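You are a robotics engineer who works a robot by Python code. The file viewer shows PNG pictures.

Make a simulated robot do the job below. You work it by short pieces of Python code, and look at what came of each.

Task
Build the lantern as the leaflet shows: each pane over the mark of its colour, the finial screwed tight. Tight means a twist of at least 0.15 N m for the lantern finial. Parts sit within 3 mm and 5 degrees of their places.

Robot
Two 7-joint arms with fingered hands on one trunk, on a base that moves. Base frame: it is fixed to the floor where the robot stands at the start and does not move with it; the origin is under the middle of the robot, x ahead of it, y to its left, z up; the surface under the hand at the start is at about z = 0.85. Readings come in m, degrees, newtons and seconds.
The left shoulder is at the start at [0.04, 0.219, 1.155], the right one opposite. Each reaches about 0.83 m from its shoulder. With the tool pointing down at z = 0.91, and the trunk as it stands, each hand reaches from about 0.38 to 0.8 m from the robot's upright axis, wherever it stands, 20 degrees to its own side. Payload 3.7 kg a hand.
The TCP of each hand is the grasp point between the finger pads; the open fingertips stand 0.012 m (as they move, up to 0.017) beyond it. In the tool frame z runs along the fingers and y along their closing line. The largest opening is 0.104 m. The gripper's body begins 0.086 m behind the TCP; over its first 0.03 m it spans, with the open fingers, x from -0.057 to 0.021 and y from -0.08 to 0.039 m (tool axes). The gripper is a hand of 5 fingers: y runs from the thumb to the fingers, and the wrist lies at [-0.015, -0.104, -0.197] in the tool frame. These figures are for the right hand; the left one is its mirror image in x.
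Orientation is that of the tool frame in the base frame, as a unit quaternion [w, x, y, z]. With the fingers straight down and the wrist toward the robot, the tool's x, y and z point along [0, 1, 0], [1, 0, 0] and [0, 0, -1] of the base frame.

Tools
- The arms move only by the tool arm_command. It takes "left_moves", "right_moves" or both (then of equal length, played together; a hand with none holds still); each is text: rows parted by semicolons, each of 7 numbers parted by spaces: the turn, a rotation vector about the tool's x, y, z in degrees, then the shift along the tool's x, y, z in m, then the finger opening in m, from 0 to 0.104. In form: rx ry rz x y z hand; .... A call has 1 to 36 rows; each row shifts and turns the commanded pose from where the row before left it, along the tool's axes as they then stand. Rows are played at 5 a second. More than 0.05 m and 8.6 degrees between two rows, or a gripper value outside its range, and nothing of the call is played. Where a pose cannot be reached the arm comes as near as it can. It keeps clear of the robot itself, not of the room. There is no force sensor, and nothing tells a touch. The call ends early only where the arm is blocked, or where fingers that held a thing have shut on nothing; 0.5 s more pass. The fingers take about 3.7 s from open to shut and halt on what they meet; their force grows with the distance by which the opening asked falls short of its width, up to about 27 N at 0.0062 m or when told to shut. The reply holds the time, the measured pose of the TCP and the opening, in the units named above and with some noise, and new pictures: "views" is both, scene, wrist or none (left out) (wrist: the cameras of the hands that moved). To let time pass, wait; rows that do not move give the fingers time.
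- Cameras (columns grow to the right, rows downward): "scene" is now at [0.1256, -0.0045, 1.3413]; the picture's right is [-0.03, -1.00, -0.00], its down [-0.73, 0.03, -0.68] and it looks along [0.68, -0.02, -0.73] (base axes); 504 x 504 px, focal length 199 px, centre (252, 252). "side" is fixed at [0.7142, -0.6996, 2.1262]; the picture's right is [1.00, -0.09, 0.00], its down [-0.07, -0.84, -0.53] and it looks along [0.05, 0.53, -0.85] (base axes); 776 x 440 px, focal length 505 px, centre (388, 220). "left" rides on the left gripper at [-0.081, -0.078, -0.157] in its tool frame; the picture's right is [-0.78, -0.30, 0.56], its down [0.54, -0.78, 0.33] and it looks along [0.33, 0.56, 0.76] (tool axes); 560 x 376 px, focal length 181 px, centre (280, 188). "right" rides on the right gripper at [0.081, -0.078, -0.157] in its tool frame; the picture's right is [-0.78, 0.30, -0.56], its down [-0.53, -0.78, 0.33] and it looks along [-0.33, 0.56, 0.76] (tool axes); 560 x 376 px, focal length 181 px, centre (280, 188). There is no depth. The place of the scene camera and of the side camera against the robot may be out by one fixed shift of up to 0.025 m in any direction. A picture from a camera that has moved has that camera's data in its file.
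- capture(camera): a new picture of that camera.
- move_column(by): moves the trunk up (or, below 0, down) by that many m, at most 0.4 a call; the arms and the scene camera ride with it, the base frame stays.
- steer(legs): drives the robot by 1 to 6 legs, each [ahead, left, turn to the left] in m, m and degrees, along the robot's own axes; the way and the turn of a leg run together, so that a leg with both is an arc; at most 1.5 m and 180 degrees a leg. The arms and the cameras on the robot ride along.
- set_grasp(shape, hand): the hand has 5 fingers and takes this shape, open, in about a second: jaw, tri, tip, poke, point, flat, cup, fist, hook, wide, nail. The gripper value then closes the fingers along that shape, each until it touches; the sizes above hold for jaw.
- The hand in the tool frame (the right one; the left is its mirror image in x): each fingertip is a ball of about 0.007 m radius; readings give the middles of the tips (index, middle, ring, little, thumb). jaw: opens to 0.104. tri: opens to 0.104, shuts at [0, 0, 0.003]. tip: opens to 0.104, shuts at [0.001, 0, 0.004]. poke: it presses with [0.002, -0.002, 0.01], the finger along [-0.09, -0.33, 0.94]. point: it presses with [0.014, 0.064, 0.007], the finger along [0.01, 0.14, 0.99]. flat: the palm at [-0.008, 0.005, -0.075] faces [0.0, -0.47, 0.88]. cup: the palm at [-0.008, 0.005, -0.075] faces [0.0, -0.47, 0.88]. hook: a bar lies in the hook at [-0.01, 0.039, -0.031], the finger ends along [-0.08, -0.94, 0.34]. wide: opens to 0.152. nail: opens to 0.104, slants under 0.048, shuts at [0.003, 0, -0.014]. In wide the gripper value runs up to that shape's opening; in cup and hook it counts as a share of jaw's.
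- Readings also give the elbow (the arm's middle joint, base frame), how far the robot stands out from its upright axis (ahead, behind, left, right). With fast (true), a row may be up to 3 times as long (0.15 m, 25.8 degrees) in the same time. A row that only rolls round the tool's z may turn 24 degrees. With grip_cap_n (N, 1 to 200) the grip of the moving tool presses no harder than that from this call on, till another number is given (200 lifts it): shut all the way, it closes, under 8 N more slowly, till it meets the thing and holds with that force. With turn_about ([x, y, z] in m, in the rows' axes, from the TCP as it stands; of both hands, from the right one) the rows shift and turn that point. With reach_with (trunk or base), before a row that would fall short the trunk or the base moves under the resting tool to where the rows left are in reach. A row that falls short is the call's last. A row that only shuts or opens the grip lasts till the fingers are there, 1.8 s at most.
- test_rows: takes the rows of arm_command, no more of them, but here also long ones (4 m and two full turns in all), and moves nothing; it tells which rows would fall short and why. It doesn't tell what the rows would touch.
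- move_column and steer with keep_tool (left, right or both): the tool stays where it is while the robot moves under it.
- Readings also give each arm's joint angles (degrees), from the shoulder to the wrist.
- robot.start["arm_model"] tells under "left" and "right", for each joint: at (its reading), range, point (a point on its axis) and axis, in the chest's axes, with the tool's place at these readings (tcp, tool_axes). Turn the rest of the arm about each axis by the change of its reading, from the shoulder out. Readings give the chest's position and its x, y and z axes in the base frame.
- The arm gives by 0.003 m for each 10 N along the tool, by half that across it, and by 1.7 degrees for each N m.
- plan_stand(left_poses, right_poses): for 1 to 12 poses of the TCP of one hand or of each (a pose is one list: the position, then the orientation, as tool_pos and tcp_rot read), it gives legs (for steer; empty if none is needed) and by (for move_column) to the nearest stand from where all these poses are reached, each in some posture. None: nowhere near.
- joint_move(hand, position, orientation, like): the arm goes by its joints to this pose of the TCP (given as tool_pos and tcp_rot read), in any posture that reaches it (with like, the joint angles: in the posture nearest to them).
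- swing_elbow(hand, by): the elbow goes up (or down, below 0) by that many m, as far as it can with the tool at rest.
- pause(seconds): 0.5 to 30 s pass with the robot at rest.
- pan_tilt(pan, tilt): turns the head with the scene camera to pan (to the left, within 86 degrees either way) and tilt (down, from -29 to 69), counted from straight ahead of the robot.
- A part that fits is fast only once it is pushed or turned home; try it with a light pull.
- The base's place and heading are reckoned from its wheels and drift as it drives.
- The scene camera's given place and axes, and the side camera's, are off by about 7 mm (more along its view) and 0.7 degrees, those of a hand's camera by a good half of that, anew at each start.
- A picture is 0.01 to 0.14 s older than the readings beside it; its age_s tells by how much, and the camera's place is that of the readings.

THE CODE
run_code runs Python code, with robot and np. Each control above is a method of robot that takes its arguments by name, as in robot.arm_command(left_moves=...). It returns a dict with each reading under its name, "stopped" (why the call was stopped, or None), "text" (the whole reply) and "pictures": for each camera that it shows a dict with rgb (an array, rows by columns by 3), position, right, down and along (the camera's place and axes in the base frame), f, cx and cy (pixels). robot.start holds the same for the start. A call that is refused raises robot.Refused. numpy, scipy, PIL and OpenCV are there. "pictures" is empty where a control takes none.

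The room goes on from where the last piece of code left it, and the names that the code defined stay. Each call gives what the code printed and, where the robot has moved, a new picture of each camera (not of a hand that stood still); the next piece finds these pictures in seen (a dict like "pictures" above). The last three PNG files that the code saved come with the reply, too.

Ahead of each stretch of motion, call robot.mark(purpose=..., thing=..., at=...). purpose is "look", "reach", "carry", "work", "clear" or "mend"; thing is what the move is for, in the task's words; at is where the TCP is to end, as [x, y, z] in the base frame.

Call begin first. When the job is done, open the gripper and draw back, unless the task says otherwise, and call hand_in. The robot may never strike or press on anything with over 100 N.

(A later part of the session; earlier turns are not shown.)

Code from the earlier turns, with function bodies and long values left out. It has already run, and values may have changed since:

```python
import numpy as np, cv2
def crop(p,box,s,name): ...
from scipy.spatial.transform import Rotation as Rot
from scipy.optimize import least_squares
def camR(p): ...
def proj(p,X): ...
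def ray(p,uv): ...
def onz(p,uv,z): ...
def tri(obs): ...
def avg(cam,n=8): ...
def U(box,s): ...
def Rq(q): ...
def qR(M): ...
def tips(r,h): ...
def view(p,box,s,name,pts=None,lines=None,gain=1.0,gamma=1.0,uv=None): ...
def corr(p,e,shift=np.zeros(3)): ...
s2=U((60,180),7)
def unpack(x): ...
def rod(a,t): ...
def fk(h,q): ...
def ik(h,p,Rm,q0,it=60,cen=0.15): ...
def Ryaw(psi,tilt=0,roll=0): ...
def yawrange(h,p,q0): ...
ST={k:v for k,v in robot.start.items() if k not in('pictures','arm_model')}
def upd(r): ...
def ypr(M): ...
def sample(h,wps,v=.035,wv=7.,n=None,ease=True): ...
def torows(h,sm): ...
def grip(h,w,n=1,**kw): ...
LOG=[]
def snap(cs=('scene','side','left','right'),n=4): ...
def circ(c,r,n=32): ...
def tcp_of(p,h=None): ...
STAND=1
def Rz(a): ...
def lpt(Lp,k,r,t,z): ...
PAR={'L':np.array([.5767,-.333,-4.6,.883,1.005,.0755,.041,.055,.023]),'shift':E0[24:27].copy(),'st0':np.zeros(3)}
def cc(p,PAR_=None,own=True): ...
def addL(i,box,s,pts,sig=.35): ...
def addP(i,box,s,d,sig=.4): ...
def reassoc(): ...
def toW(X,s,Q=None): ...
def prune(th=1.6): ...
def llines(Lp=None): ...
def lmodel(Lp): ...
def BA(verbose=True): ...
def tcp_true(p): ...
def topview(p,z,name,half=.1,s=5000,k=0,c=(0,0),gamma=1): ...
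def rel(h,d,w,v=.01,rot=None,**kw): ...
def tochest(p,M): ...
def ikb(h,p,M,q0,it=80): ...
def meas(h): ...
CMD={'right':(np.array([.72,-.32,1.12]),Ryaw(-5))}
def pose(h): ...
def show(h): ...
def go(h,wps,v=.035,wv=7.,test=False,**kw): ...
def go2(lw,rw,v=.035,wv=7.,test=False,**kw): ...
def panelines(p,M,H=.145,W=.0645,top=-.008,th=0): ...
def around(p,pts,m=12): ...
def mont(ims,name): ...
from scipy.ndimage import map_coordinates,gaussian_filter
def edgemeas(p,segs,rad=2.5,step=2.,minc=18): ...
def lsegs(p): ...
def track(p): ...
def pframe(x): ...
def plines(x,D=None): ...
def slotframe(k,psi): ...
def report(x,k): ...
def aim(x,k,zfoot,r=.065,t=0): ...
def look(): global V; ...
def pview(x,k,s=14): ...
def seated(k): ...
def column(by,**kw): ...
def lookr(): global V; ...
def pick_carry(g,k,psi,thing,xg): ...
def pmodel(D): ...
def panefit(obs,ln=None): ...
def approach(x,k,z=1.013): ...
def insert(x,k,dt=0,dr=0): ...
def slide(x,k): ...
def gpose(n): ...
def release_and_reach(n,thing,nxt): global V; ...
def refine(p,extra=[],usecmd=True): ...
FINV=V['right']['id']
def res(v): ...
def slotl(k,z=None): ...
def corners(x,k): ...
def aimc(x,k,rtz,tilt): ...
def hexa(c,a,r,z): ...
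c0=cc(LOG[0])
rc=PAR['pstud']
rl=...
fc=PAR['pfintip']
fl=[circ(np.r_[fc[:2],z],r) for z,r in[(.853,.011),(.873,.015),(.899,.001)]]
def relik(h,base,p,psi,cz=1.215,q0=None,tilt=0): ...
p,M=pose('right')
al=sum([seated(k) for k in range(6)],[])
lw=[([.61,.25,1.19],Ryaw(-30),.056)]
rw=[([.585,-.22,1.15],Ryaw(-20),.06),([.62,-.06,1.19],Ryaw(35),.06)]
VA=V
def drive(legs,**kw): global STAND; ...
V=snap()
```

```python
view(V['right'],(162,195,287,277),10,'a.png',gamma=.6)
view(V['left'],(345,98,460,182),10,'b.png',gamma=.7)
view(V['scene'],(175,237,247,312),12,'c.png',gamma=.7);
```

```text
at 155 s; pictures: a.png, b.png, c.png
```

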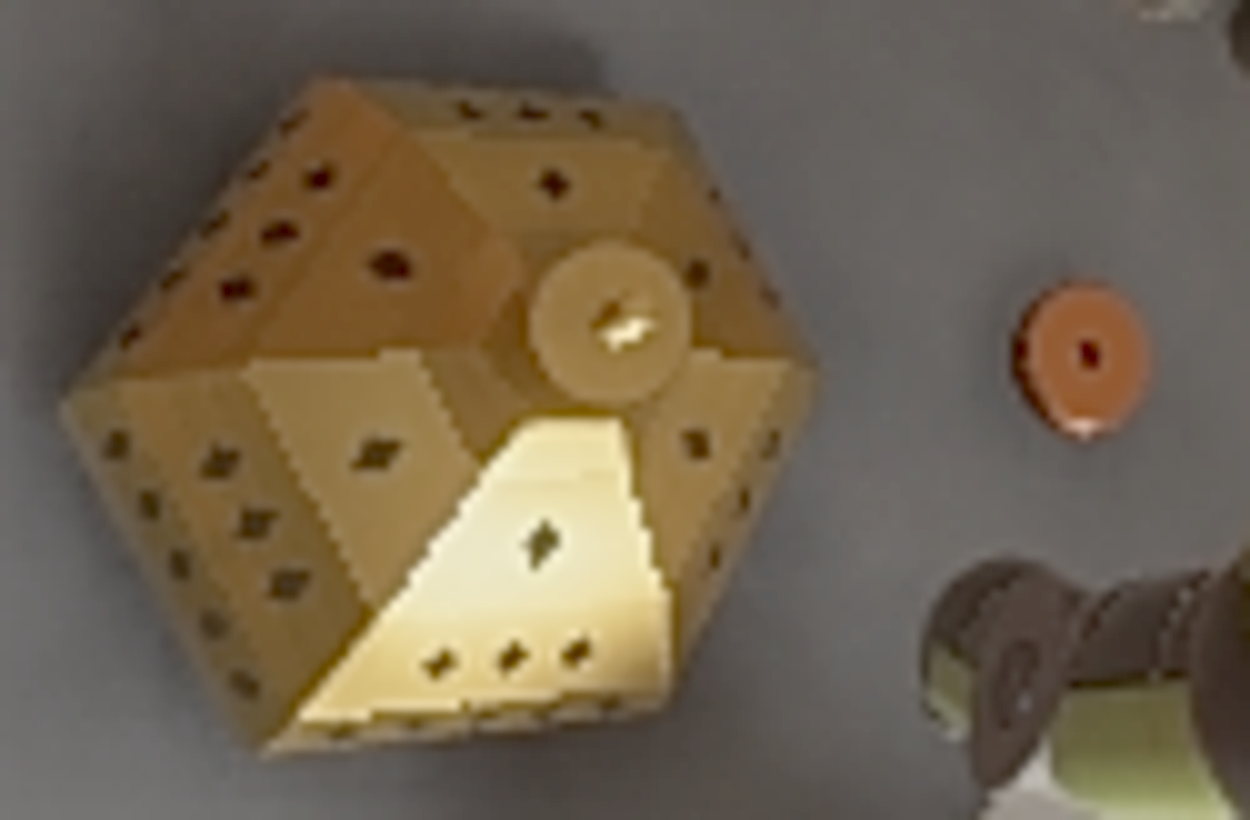

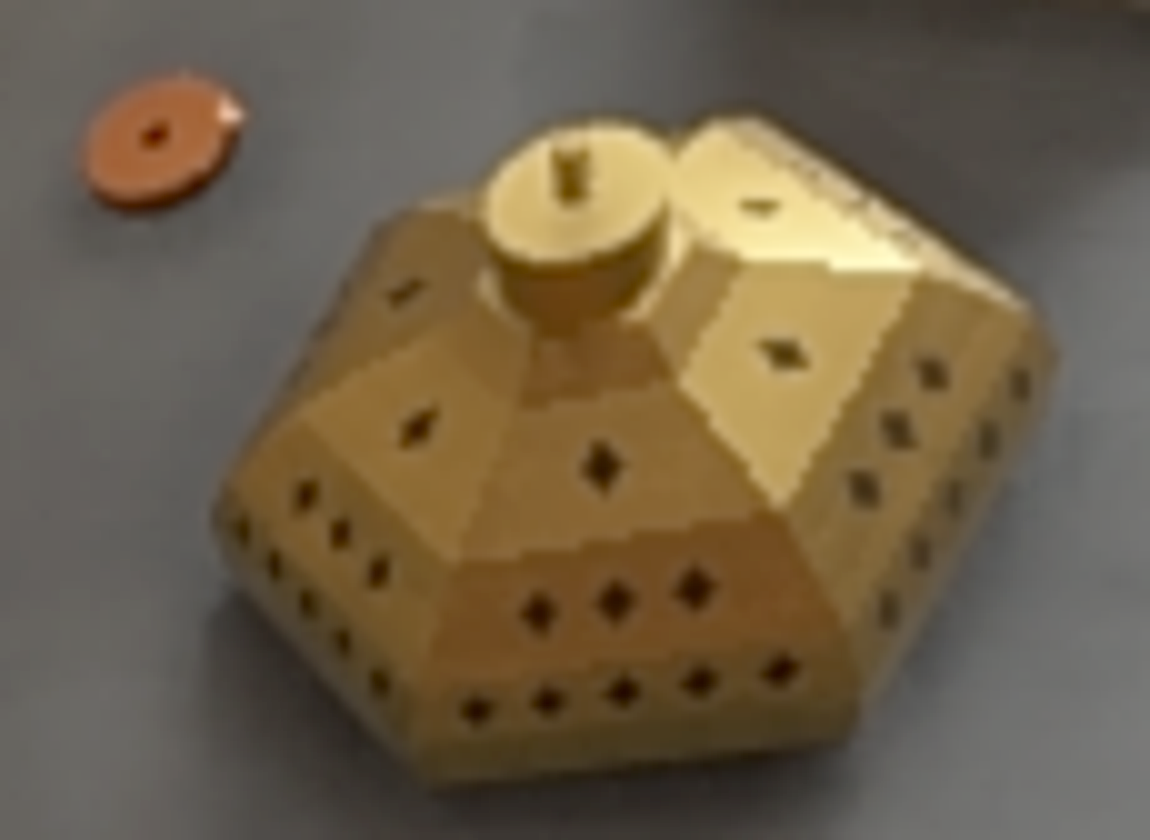

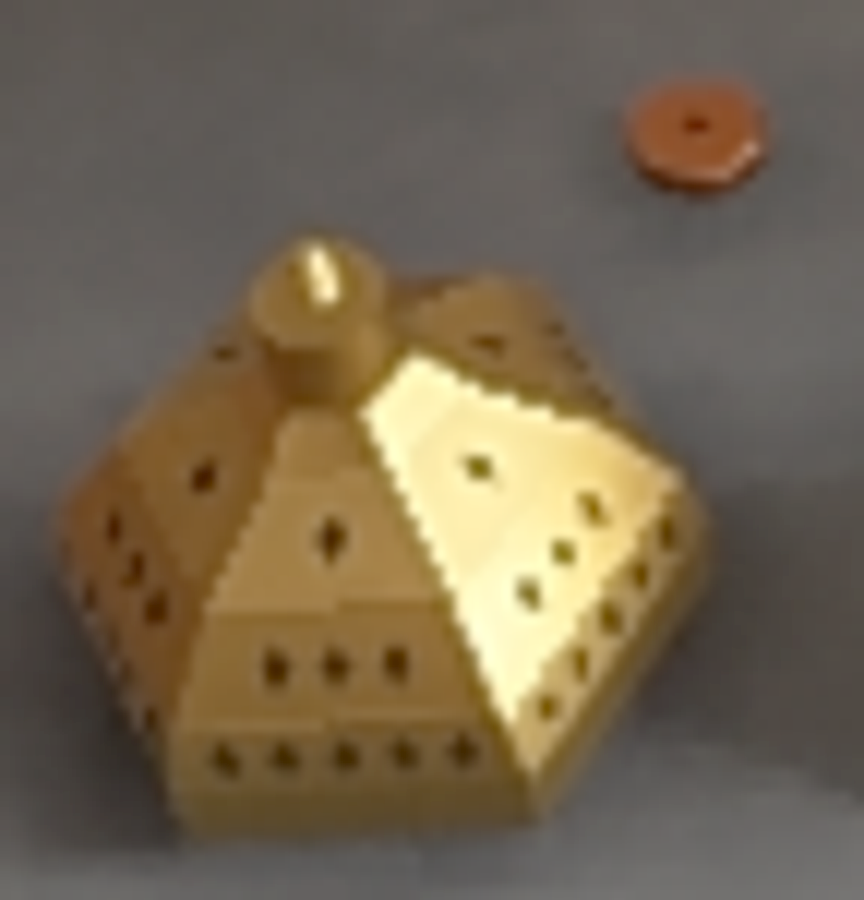

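```python
RB={'scene':((175,237),12),'right':((162,195),10),'left':((345,98),10)}
def T3(**k):return tri([(cc(V[c]),U(*RB[c])(*u)) for c,u in k.items()])
NK=T3(scene=(320,293),right=(611,322),left=(577,193));print('neck',NK)
print('stud',T3(scene=(314,250),right=(638,324),left=(570,143)))
RG=T3(scene=(696,124),right=(1088,354),left=(155,135));print('ring',RG)
for k in[dict(scene=(331,538),right=(376,455),left=(783,354)),dict(scene=(336,665),right=(254,522),left=(897,429)),dict(scene=(345,757),right=(180,565),left=(953,493)),dict(scene=(185,842),left=(853,745))]:print(T3(**k))
```

```text
neck (array([0.702 , 0.515 , 0.9785]), [array([-0.1,  0.4]), array([ 0.6, -0.4]), array([ 0.3, -0.2])])
stud (array([0.7027, 0.5134, 0.9925]), [array([0.1, 0.6]), array([ 0.9, -1.3]), array([ 0.9, -0.4])])
ring (array([0.8661, 0.4397, 0.8664]), [array([-0.1,  0.2]), array([ 0.5, -0.3]), array([0.4, 0.1])])
(array([0.6629, 0.514 , 0.9337]), [array([-0. ,  0.3]), array([ 0.6, -0.7]), array([ 0.5, -0.2])])
(array([0.6412, 0.5133, 0.9125]), [array([-0. ,  0.2]), array([ 0.5, -0.5]), array([ 0.5, -0.1])])
(array([0.629 , 0.5127, 0.8909]), [array([0.1, 0.1]), array([ 0.5, -0.5]), array([0.7, 0. ])])
(array([0.6253, 0.5588, 0.8554]), [array([-0.1,  0.1]), array([-0.1, -0.1])])
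at 155 s; pictures: none, as the robot has not moved
```

```python
RD=np.array([.0391,-.0448,.0608,-.066,.0145,.073,-.0876,.0148,.015,.0755,-.124])
def rmodel(D):
    r1,z1,r2,z2,s2_,r3,z3,s3,zs,ra,zb=D;P_=[(0,0,0),(0,0,zs)]
    for k in range(6):
        M=rod([0,0,1],np.radians(60*k))
        P_+=[M@np.array(a) for a in[(r1,0,z1)]+[(r2,j*s2_,z2) for j in(-1,0,1)]+[(r3,j*s3,z3) for j in range(-2,3)]+[(ra,ra*np.tan(np.pi/6),zb)]]
    return np.array(P_)
def rpts(y,D=None):return y[:3]+rmodel(RD if D is None else D)@Rot.from_rotvec(y[3:6]).as_matrix().T
RO={'scene':[(331,538),(203,478),(478,467),(487,343),(226,352),(275,666),(336,665),(397,663),(226,763),(286,759),(345,757),(404,753),(463,750),(528,596),(563,552),(595,510),(114,525),(135,568),(155,609),(320,293),(314,250),(185,842),(540,825)],
'right':[(390,265),(376,455),(541,543),(696,443),(697,272),(553,184),(320,177),(280,232),(236,289),(220,461),(254,522),(289,585),(440,663),(511,657),(577,652),(116,444),(148,505),(180,565),(212,625),(245,686),(468,111),(531,113),(591,117),(611,322),(640,320)],
'left':[(601,466),(418,427),(403,291),(783,354),(760,206),(539,611),(617,600),(695,588),(476,710),(548,700),(623,690),(701,680),(780,670),(305,494),(339,531),(377,571),(932,374),(897,429),(861,489),(577,193),(570,143),(430,792),(853,745)]}
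y=np.r_[.702,.5145,.9785,0,0,np.radians(1.)];Cs={c:cc(V[c]) for c in RO};us={c:np.array([U(*RB[c])(*u) for u in RO[c]]) for c in RO}
def vis(p,y):
    Rr=Rot.from_rotvec(y[3:6]).as_matrix();X=rpts(y);ok=[True,True]
    for k in range(6):
        for j,el in enumerate([50,35,35,35,15,15,15,15,15,0]):
            n=Rr@Rz(60*k+(30 if j==9 else 0))@[np.cos(np.radians(el)),0,np.sin(np.radians(el))];d=p['position']-X[2+10*k+j];ok.append(n@d/np.linalg.norm(d)>.02)
    return np.array(ok)
for it in range(2):
    idx={c:[np.argmin(np.linalg.norm(proj(Cs[c],rpts(y))-u,axis=1)+100*~vis(Cs[c],y)) for u in us[c]] for c in RO}
    def res(v):
        yy=np.r_[v[:3],0,0,v[3]];X=rpts(yy,v[4:15]);o=[(proj(Cs[c],X[idx[c]])-us[c]+v[15+2*i:17+2*i]).ravel()/.25 for i,c in enumerate(RO)]
        return np.concatenate(o+[v[15:]/.5])
    s=least_squares(res,np.r_[y[:3],y[5],RD,np.zeros(6)],x_scale=np.r_[[.001]*15,[.3]*6],loss='soft_l1');y=np.r_[s.x[:3],0,0,s.x[3]];RD=s.x[4:15]
print(y,np.degrees(y[5]),RD,s.x[15:],np.std(s.fun)*.25);Y0=y.copy()
def rlines(y):
    Rr=Rot.from_rotvec(y[3:6]).as_matrix();f=lambda l:y[:3]+np.array(l)@Rr.T
    return [f(hexa([0,0],0,RD[9],RD[10])),f(circ([0,0,0],.017)),f(circ([0,0,-.024],.015)),f(circ([0,0,RD[8]],.003))]
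gl=[circ(np.r_[RG[0][:2],z],.02) for z in(.856,.864)]
mont([view(Cs['left'],(345,98,460,182),7,None,rpts(y)[vis(Cs['left'],y)],lines=rlines(y)+gl,gamma=.7),view(Cs['scene'],(175,237,247,312),8,None,lines=rlines(y)+gl,gamma=.7)],'a.png')
mont([view(VA['right'],(95,0,180,80),8,None,gamma=.6),view(VA['scene'],(5,238,80,298),8,None,gamma=.7)],'b.png')
```

```text
[0.7025 0.5147 0.9774 0.     0.     0.0325] 1.8645418791185902 [ 0.0391 -0.045   0.0611 -0.0665  0.0146  0.0733 -0.0881  0.0145  0.0158  0.0758 -0.1256] [-0.2803 -0.3963 -0.6171  0.3133 -0.2989  0.0528] 0.18999876950312378
at 155 s; pictures: a.png, b.png
```

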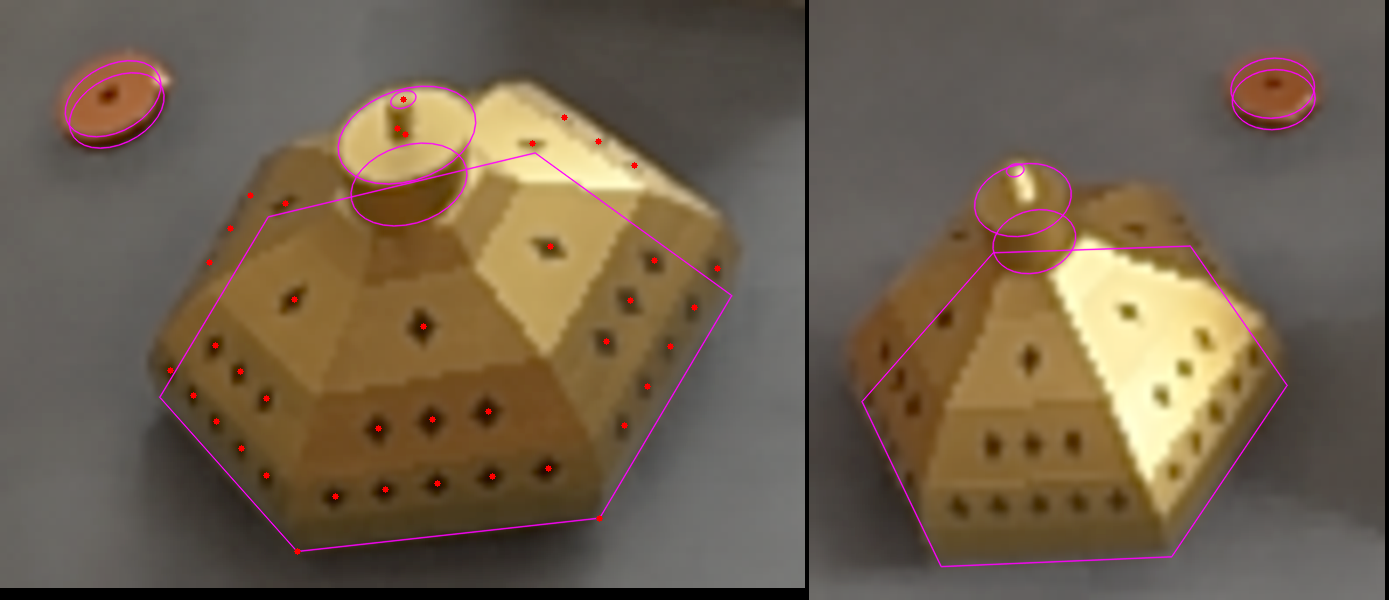

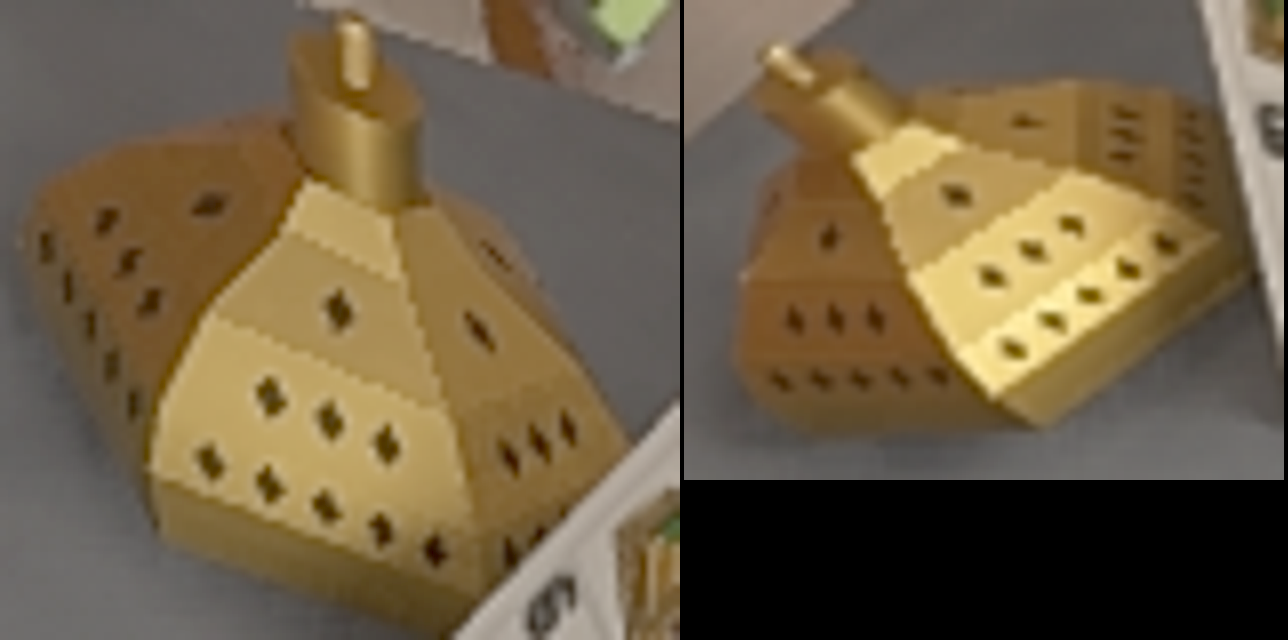

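```python
g=np.r_[Y0[:2]+[.0008,.0005],.969]
go('right',[(g+[0,0,.07],Ryaw(35),.056),(g+[0,0,.02],Ryaw(35),.056,.025),(g,Ryaw(35),.056,.012)])
V=snap(('right','left','scene'))
def holes(p,y,rad=2.5):
    X=rpts(y);ok=vis(p,y);q=proj(p,X);g=np.log(p['rgb'].astype(float).sum(2)+20);out=[]
    for i in range(2,len(X)):
        if not ok[i] or (i-2)%10==9:continue
        sc_=max(.7,p['f']/((X[i]-p['position'])@p['along'])*.0017);u=q[i];w=int(rad+4*sc_+3)
        a,b=int(u[0])-w,int(u[1])-w
        if a<0 or b<0 or a+2*w+1>g.shape[1] or b+2*w+1>g.shape[0]:continue
        P_=g[b:b+2*w+1,a:a+2*w+1];d=cv2.morphologyEx(P_.astype(np.float32),cv2.MORPH_BLACKHAT,cv2.getStructuringElement(cv2.MORPH_ELLIPSE,(2*int(2.5*sc_+1)+1,)*2));d=gaussian_filter(d,sc_*.7)
        yy,xx=np.mgrid[b:b+2*w+1,a:a+2*w+1]+.5;m=np.hypot(xx-u[0],yy-u[1])<rad+.5;j=np.unravel_index(np.argmax(d*m),d.shape)
        if d[j]<.13 or d[j]<d[max(j[0]-1,0):j[0]+2,max(j[1]-1,0):j[1]+2].max():continue
        c=np.median(p['rgb'][b:b+2*w+1,a:a+2*w+1].reshape(-1,3),0)
        if not(c[0]>=c[1]-3 and c[0]>c[2]*1.15):continue
        wt=np.clip(d-.5*d[j],0,None)*(np.hypot(xx-xx[j],yy-yy[j])<2.5*sc_+.6);out.append((i,np.array([(wt*xx).sum(),(wt*yy).sum()])/wt.sum()))
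    return out
def rooffit(y,cs=('right','left','scene'),rads=(3,2,1.5),sh=.5):
    Cs={c:cc(V[c]) for c in cs};y0=y.copy()
    for rad in rads:
        Hs={c:holes(Cs[c],y,rad) for c in cs};Hs={c:h for c,h in Hs.items() if h}
        def res(v):
            X=rpts(v[:6]);o=[]
            for i,(c,h) in enumerate(Hs.items()):o.append((proj(Cs[c],X[[a[0] for a in h]])-[a[1] for a in h]+v[6+2*i:8+2*i]).ravel()/.3)
            return np.concatenate(o+[v[6:]/sh,(v[:6]-y0)/[.01,.01,.01,.1,.1,.1]])
        s=least_squares(res,np.r_[y,np.zeros(2*len(Hs))],x_scale=np.r_[[.001]*3,[.01]*3,[.3]*2*len(Hs)],loss='cauchy',f_scale=1.5);y=s.x[:6]
    print('roof',y[:3],'ypr',Rot.from_rotvec(y[3:]).as_euler('ZYX',degrees=True),{c:len(h) for c,h in Hs.items()},'mad',np.median(np.abs(s.fun))*.3,'shifts',s.x[6:]);return y,Hs
def rview(y,Hs,name='a.png',extra=[],h=560):
    ims=[]
    for c in Hs:
        p=cc(V[c]);b=around(p,np.vstack([rpts(y)]+[np.array(e) for e in extra]),6);ims.append(view(p,b,h/max(b[3]-b[1],b[2]-b[0]),None,rpts(y)[vis(p,y)],lines=rlines(y)+extra,uv=[a[1] for a in Hs[c]],gamma=.7))
    mont(ims,name)
y,Hs=rooffit(Y0);rview(y,Hs)
```

```text
right [0.7035 0.519  0.9856] err mm [ 0.2  3.8 16.6] ypr [35.28  1.24  0.38] w 0.0596 q [100.4, 1.6, -109.7, 82.9, 71.9, -48.9, 59.1] t 157.6
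roof [0.7023 0.5192 0.9834] ypr [ 1.8663  0.0442 -2.29  ] {'right': 2, 'left': 3, 'scene': 5} mad 0.12182128509374282 shifts [-0.122  -0.142   2.0602 -0.2552 -0.2076 -0.1887]
at 158 s; pictures: scene, right, side, a.png
```

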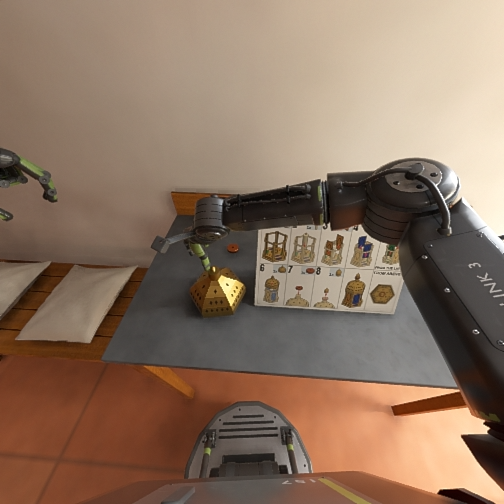

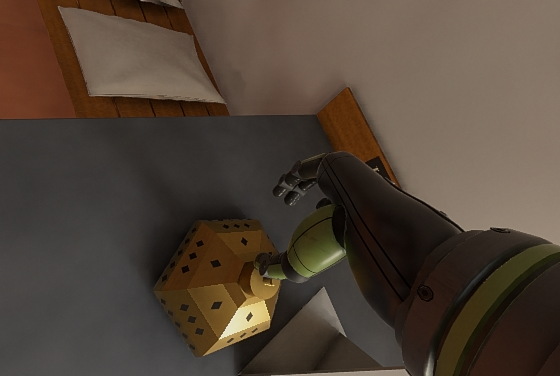

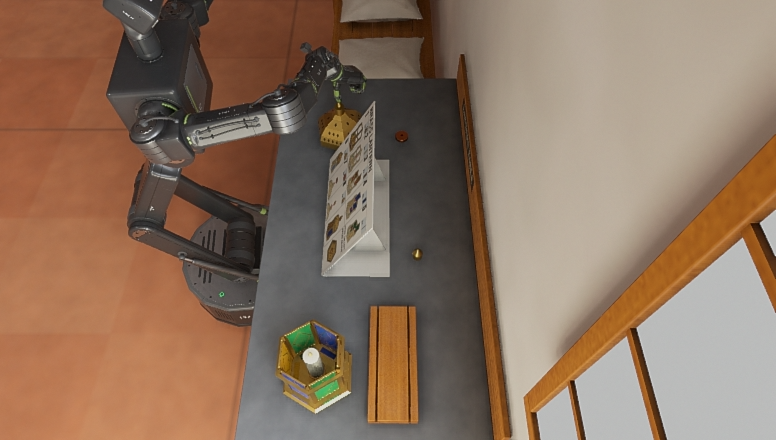

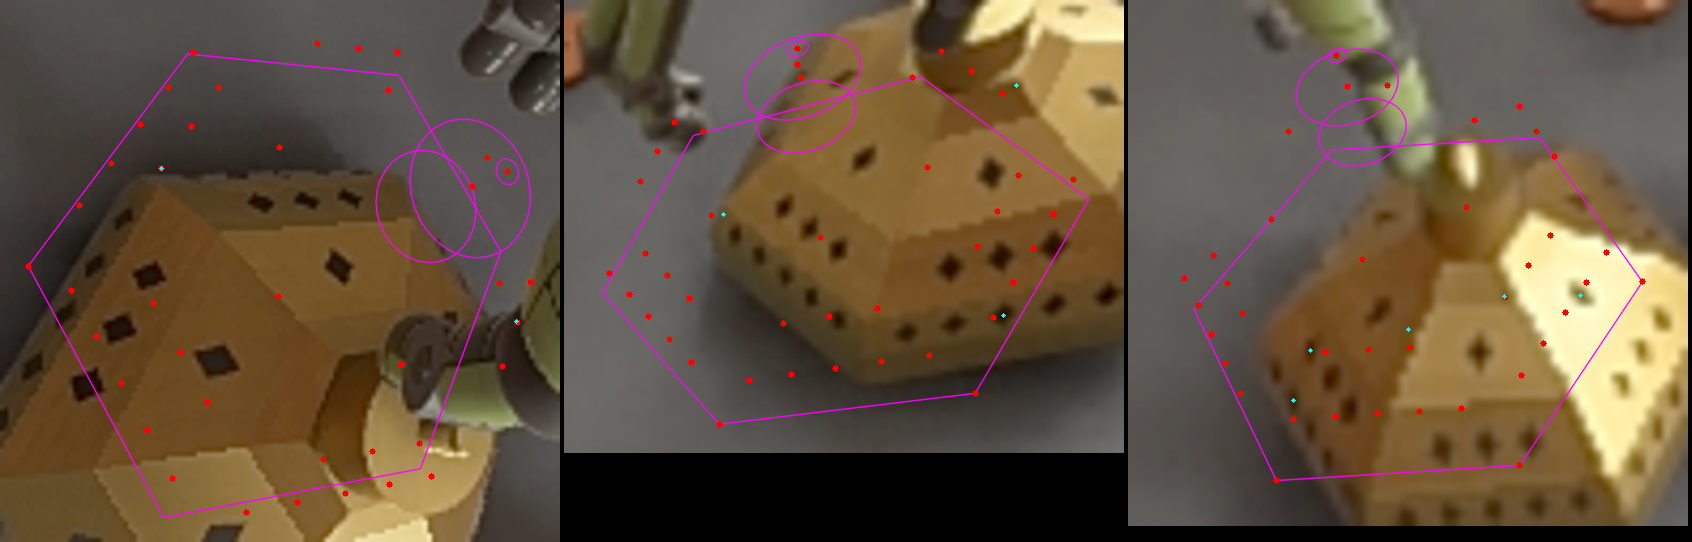

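```python
print(ST['text'][:400])
robot.mark(purpose='mend',thing='roof',at=[.703,.515,1.025])
rel('right',[0,0,.056],.056,v=.015)
V=snap();print(ST['right_fingertips'])
mont([view(V['left'],(345,88,480,182),6,None,gamma=.7),view(V['scene'],(180,240,262,325),7,None,gamma=.7)],'a.png')
```

```text
time: 157.6
left_tool_pos: [0.6634, 0.8034, 1.1906]
left_tcp_rot: [0.002, 0.865, 0.502, -0.002]
left_width: 0.0558
left_shape: tri
left_fingertips: [[-0.0089, 0.0353, 0.0045], [0.0086, 0.0349, 0.0028], [0.0248, -0.0068, -0.0554], [0.0354, -0.0081, -0.062], [0.0002, -0.0356, 0.0037]]
left_joint angles: [86.0, 72.5, -51.2, 86.9, 97.2, -89.2, -14.3]
left_elbow: [0.3455, 0.8972, 1.222]
right_tool_pos:
right [0.7041 0.5158 1.0245] err mm [ 0.8  0.6 -0.5] ypr [35.25  0.02  0.09] w 0.0565 q [104.6, 3.5, -107.3, 86.1, 73.8, -51.2, 59.2] t 159.1
[[0.0089, 0.0354, 0.0033], [-0.0094, 0.0345, 0.0038], [-0.0245, -0.0069, -0.0554], [-0.0373, -0.0079, -0.0617], [-0.0001, -0.0362, 0.0031]]
at 159 s; pictures: scene, right, side, a.png
```

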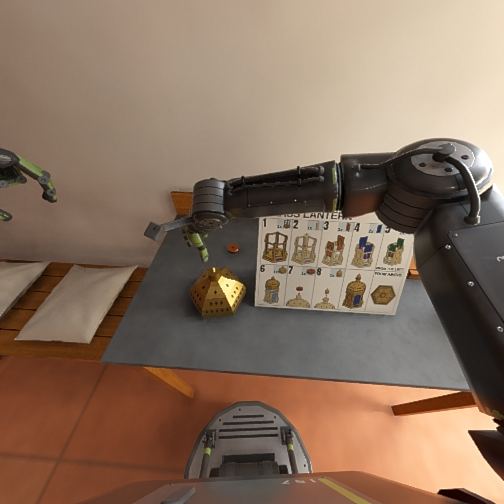

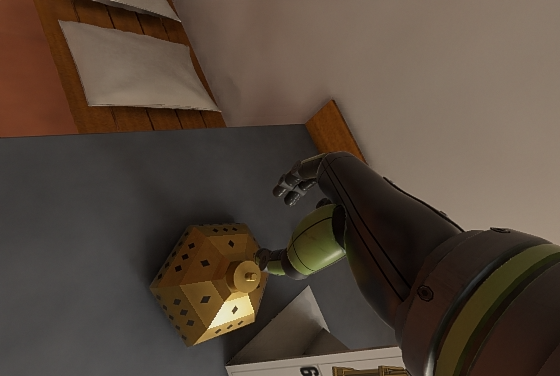

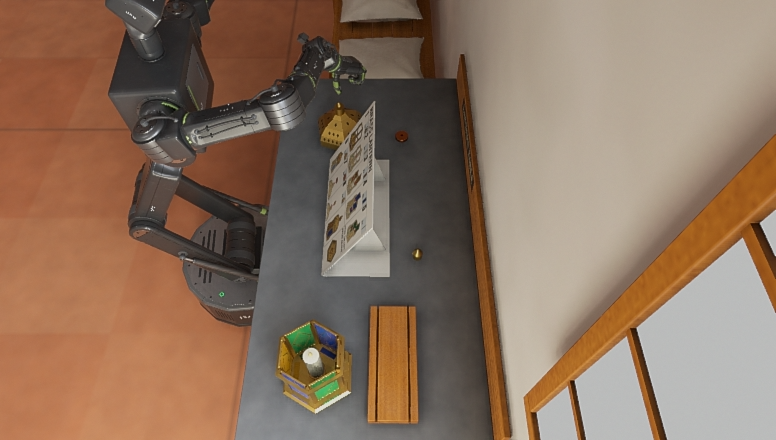

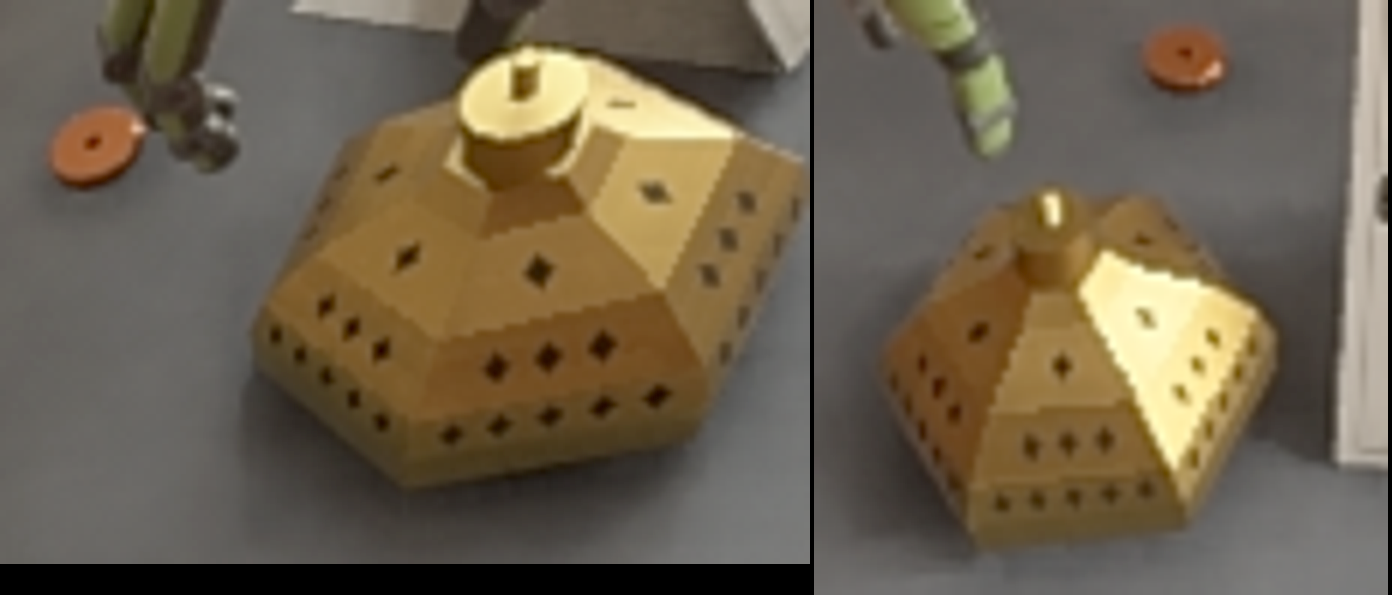

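```python
n_=tri([(cc(V['left']),U((345,88),6)(524,95)),(cc(V['scene']),U((180,240),7)(1052-814,222))]);print(n_)
y,Hs=rooffit(np.r_[n_[0][:2],.9774,0,0,np.radians(6.5)]);Y1=y.copy()
assert min(len(h) for h in Hs.values())>10
g=np.r_[Y1[:2],.969];PSI=40
robot.mark(purpose='reach',thing='roof',at=[float(a) for a in g])
go('right',[(g+[0,0,.045],Ryaw(PSI),.058)],v=.015)
V=snap(('right','left','scene'));y,Hs=rooffit(Y1)
if np.linalg.norm(y[:2]-Y1[:2])<.003 and min(len(h) for h in Hs.values())>8:
    go('right',[(g,Ryaw(PSI),.056)],v=.012);V=snap(('right','left','scene'));y,Hs=rooffit(Y1)
rview(y,Hs)
```

```text
(array([0.6695, 0.4769, 0.974 ]), [array([-0.3, -0.3]), array([-0.1,  0.3])])
roof [0.6688 0.4772 0.9766] ypr [ 5.5    -0.2095  0.0425] {'right': 36, 'left': 35, 'scene': 35} mad 0.0880162996270912 shifts [-0.2742  0.3548 -0.1582  0.9857 -0.1263 -0.0936]
right [0.6693 0.4786 1.0128] err mm [ 0.5  1.4 -1.2] ypr [39.87 -0.01 -0.07] w 0.0575 q [104.9, 11.6, -108.2, 99.2, 69.0, -49.8, 61.0] t 160.8
roof [0.6681 0.4779 0.976 ] ypr [ 5.4776 -0.1306  0.0366] {'right': 35, 'left': 33, 'scene': 33} mad 0.08827405036199945 shifts [-0.308   0.6718 -0.412   0.5655  0.1207 -0.4487]
right [0.6696 0.4776 0.9678] err mm [ 0.8  0.4 -1.2] ypr [39.82  0.08 -0.08] w 0.0566 q [100.1, 10.7, -111.3, 98.3, 62.0, -47.5, 64.7] t 162.5
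roof [0.668  0.4779 0.9763] ypr [ 5.3864 -0.094  -0.0404] {'right': 29, 'left': 32, 'scene': 33} mad 0.08423460704124718 shifts [-0.2136  0.8443 -0.4626  0.6141  0.1299 -0.4063]
at 162 s; pictures: scene, right, side, a.png
```

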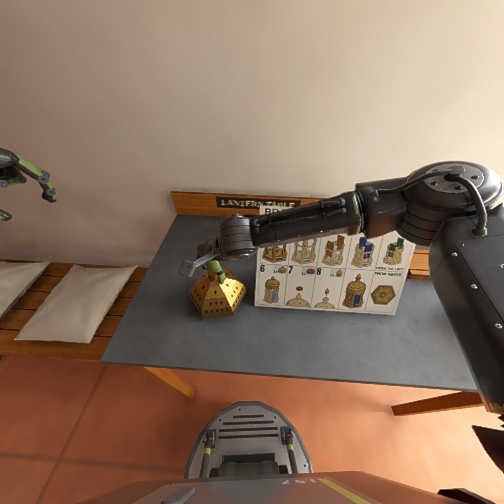

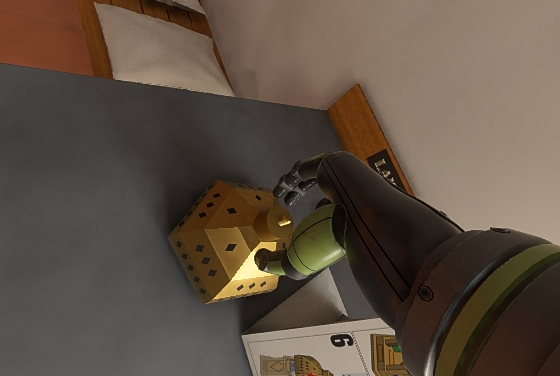

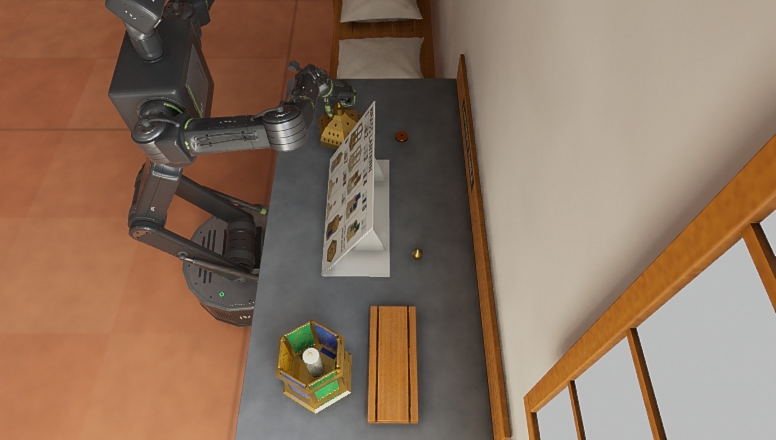

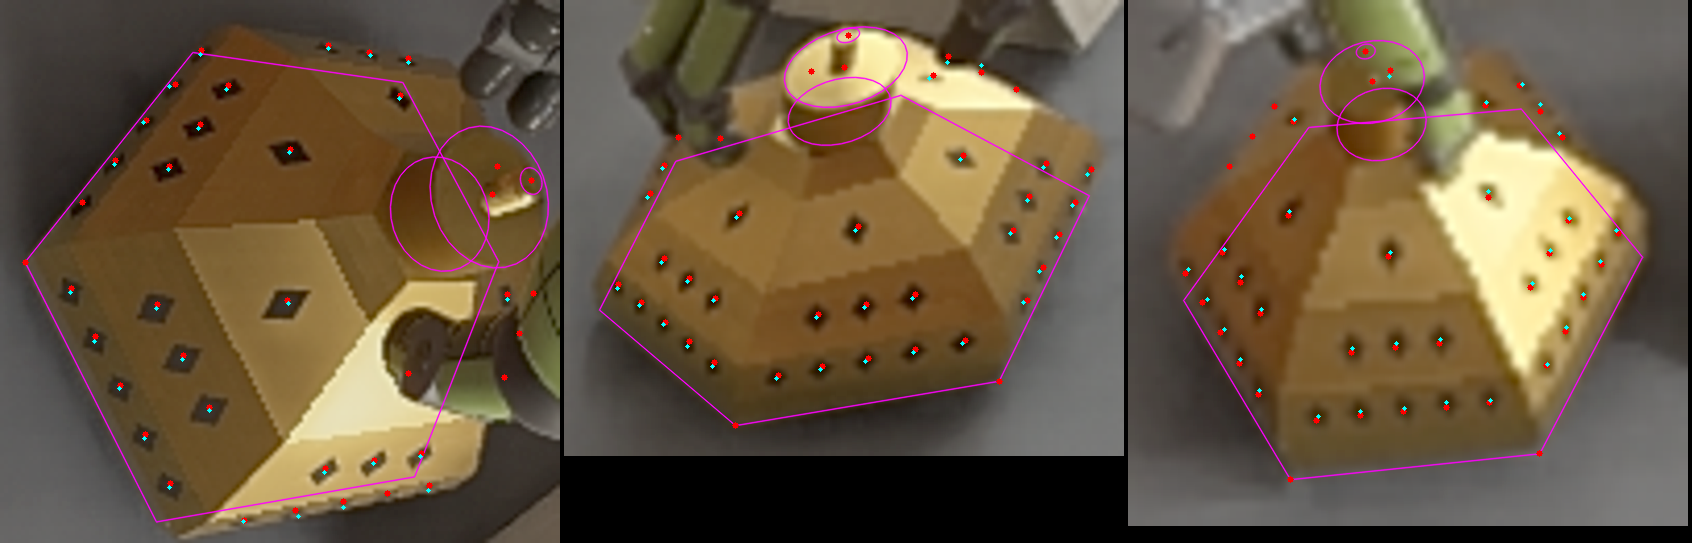

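```python
grip('right',.018,1,grip_cap_n=26)
robot.mark(purpose='carry',thing='roof',at=[.579,-.334,1.121])
p0,M0=pose('right');rel('right',[-.005,.002,.04],.018,v=.012)
V=snap(('right','left','scene'));y[:3]+=[-.005,.002,.04];y,Hs=rooffit(y,rads=(4,3,2,1.5));rview(y,Hs)
def intool(y,h='right'):
    p,M=pose(h);return M.T@(y[:3]-p),M.T@Rot.from_rotvec(y[3:]).as_matrix()
def fromtool(T,h='right'):
    p,M=pose(h);return np.r_[p+M@T[0],Rot.from_matrix(M@T[1]).as_rotvec()]
RT=intool(y);print(RT[0],ST['right_fingertips'])
```

```text
right [0.6698 0.4779 0.9679] err mm [ 1.   0.7 -1.1] ypr [39.85 -0.01 -0.1 ] w 0.0205 q [100.1, 10.7, -111.3, 98.4, 61.9, -47.4, 64.7] t 164.0
[[0.0086, 0.0173, 0.0039], [-0.0101, 0.0173, 0.0043], [-0.0253, -0.0075, -0.0609], [-0.0359, -0.0074, -0.0674], [-0.0001, -0.0202, 0.003]]
right [0.6639 0.48   1.0075] err mm [ 0.1  0.8 -1.5] ypr [39.92 -0.02 -0.14] w 0.0213 q [104.7, 11.4, -108.9, 100.4, 67.5, -49.8, 63.1] t 165.5
roof [0.6626 0.4796 1.0155] ypr [6.0761 0.1935 0.3707] {'right': 32, 'left': 31, 'scene': 33} mad 0.08570349493029256 shifts [-0.1796  0.4105 -0.2549  0.752   0.003  -0.3731]
[ 0.0011 -0.0007 -0.0065] [[0.0086, 0.0173, 0.0039], [-0.0079, 0.0187, 0.0043], [-0.0243, -0.0047, -0.0659], [-0.0367, -0.0048, -0.0701], [-0.0001, -0.0202, 0.003]]
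at 165 s; pictures: scene, right, side, a.png
```

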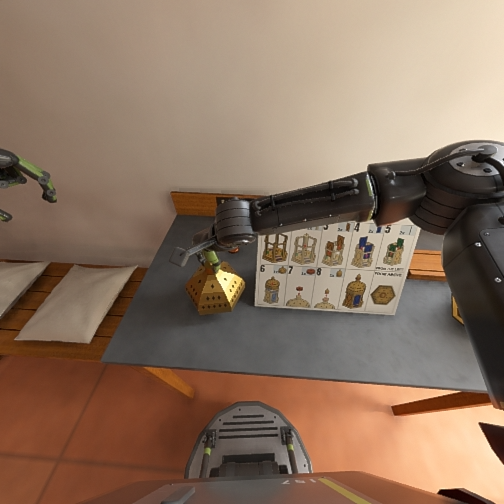

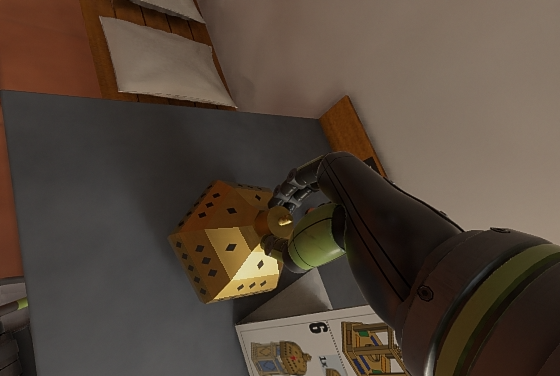

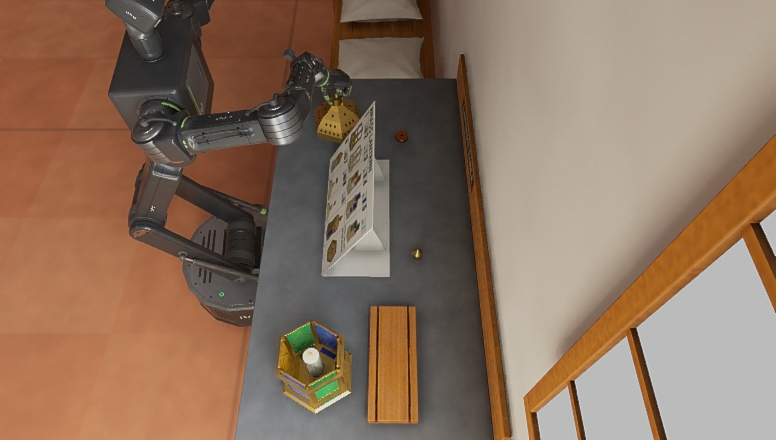

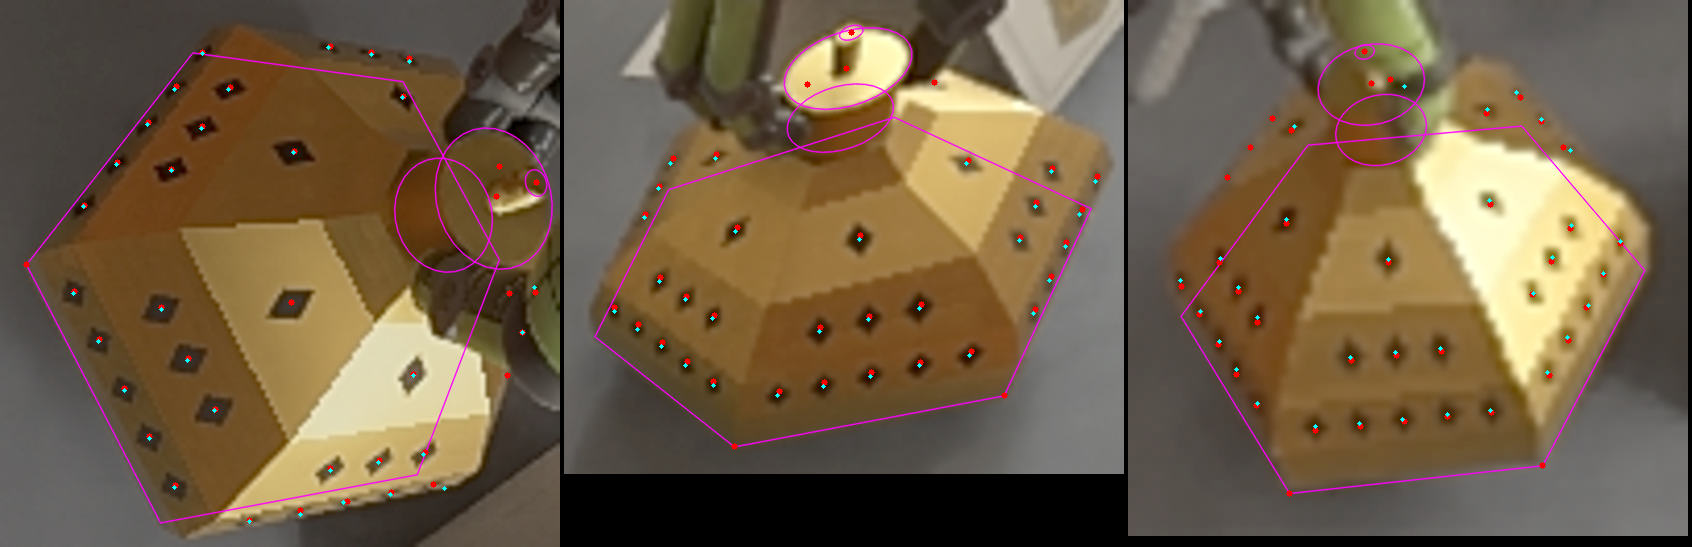

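```python
import inspect
print(ST.keys())
print(ST['text'])
V=snap(['scene','side','left','right'])
from PIL import Image
Image.fromarray(V['scene']['rgb']).resize((1008,1008),Image.LANCZOS).save('a.png')
Image.fromarray(V['side']['rgb']).resize((1552,880),Image.LANCZOS).save('b.png')
Image.fromarray(np.vstack([V['left']['rgb'],V['right']['rgb']])).resize((1120,1504),Image.LANCZOS).save('c.png')
```

```text
dict_keys(['stopped', 'text', 'time', 'left_tool_pos', 'left_tcp_rot', 'left_width', 'left_shape', 'left_fingertips', 'left_joint angles', 'left_elbow', 'right_tool_pos', 'right_tcp_rot', 'right_width', 'right_shape', 'right_fingertips', 'right_joint angles', 'right_elbow', 'trunk travel left (down, up)', 'robot x, y, heading', 'stands out', 'chest position', 'chest axes', 'head pan, tilt', "left joints allow a turn about the tool's z of", "right joints allow a turn about the tool's z of"])
time: 165.5
left_tool_pos: [0.6669, 0.8039, 1.1901]
left_tcp_rot: [0.002, 0.865, 0.502, -0.003]
left_width: 0.0558
left_shape: tri
left_fingertips: [[-0.0089, 0.0353, 0.0045], [0.0086, 0.0349, 0.0028], [0.0248, -0.0068, -0.0554], [0.0354, -0.0081, -0.062], [0.0002, -0.0356, 0.0037]]
left_joint angles: [85.9, 73.0, -51.1, 87.4, 97.4, -89.1, -14.2]
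left_elbow: [0.3379, 0.8977, 1.2205]
right_tool_pos: [0.6641, 0.4797, 1.0073]
right_tcp_rot: [0.0, 0.424, 0.906, -0.001]
right_width: 0.0213
right_shape: tri
right_fingertips: [[0.0086, 0.0173, 0.0039], [-0.0079, 0.0187, 0.0043], [-0.0243, -0.0047, -0.0659], [-0.0367, -0.0048, -0.0701], [-0.0001, -0.0202, 0.003]]
right_joint angles: [104.7, 11.4, -108.9, 100.4, 67.5, -49.8, 63.1]
right_elbow: [0.5513, 0.1234, 1.2913]
right joints allow a turn about the tool's z of: [120.0, -120.0]
trunk travel left (down, up): [-0.454, 0.017]
robot x, y, heading: [0.1999, 0.3779, 0.9]
stands out: [0.541, 0.301, 0.584, 0.321]
chest position: [0.2027, 0.3816, 1.2179]
chest axes: [[0.9999, 0.014, -0.0028], [-0.014, 0.9999, -0.0023], [0.0028, 0.0024, 1.0]]
head pan, tilt: [-2.0, 47.2]
at 165 s; pictures: a.png, b.png, c.png
```

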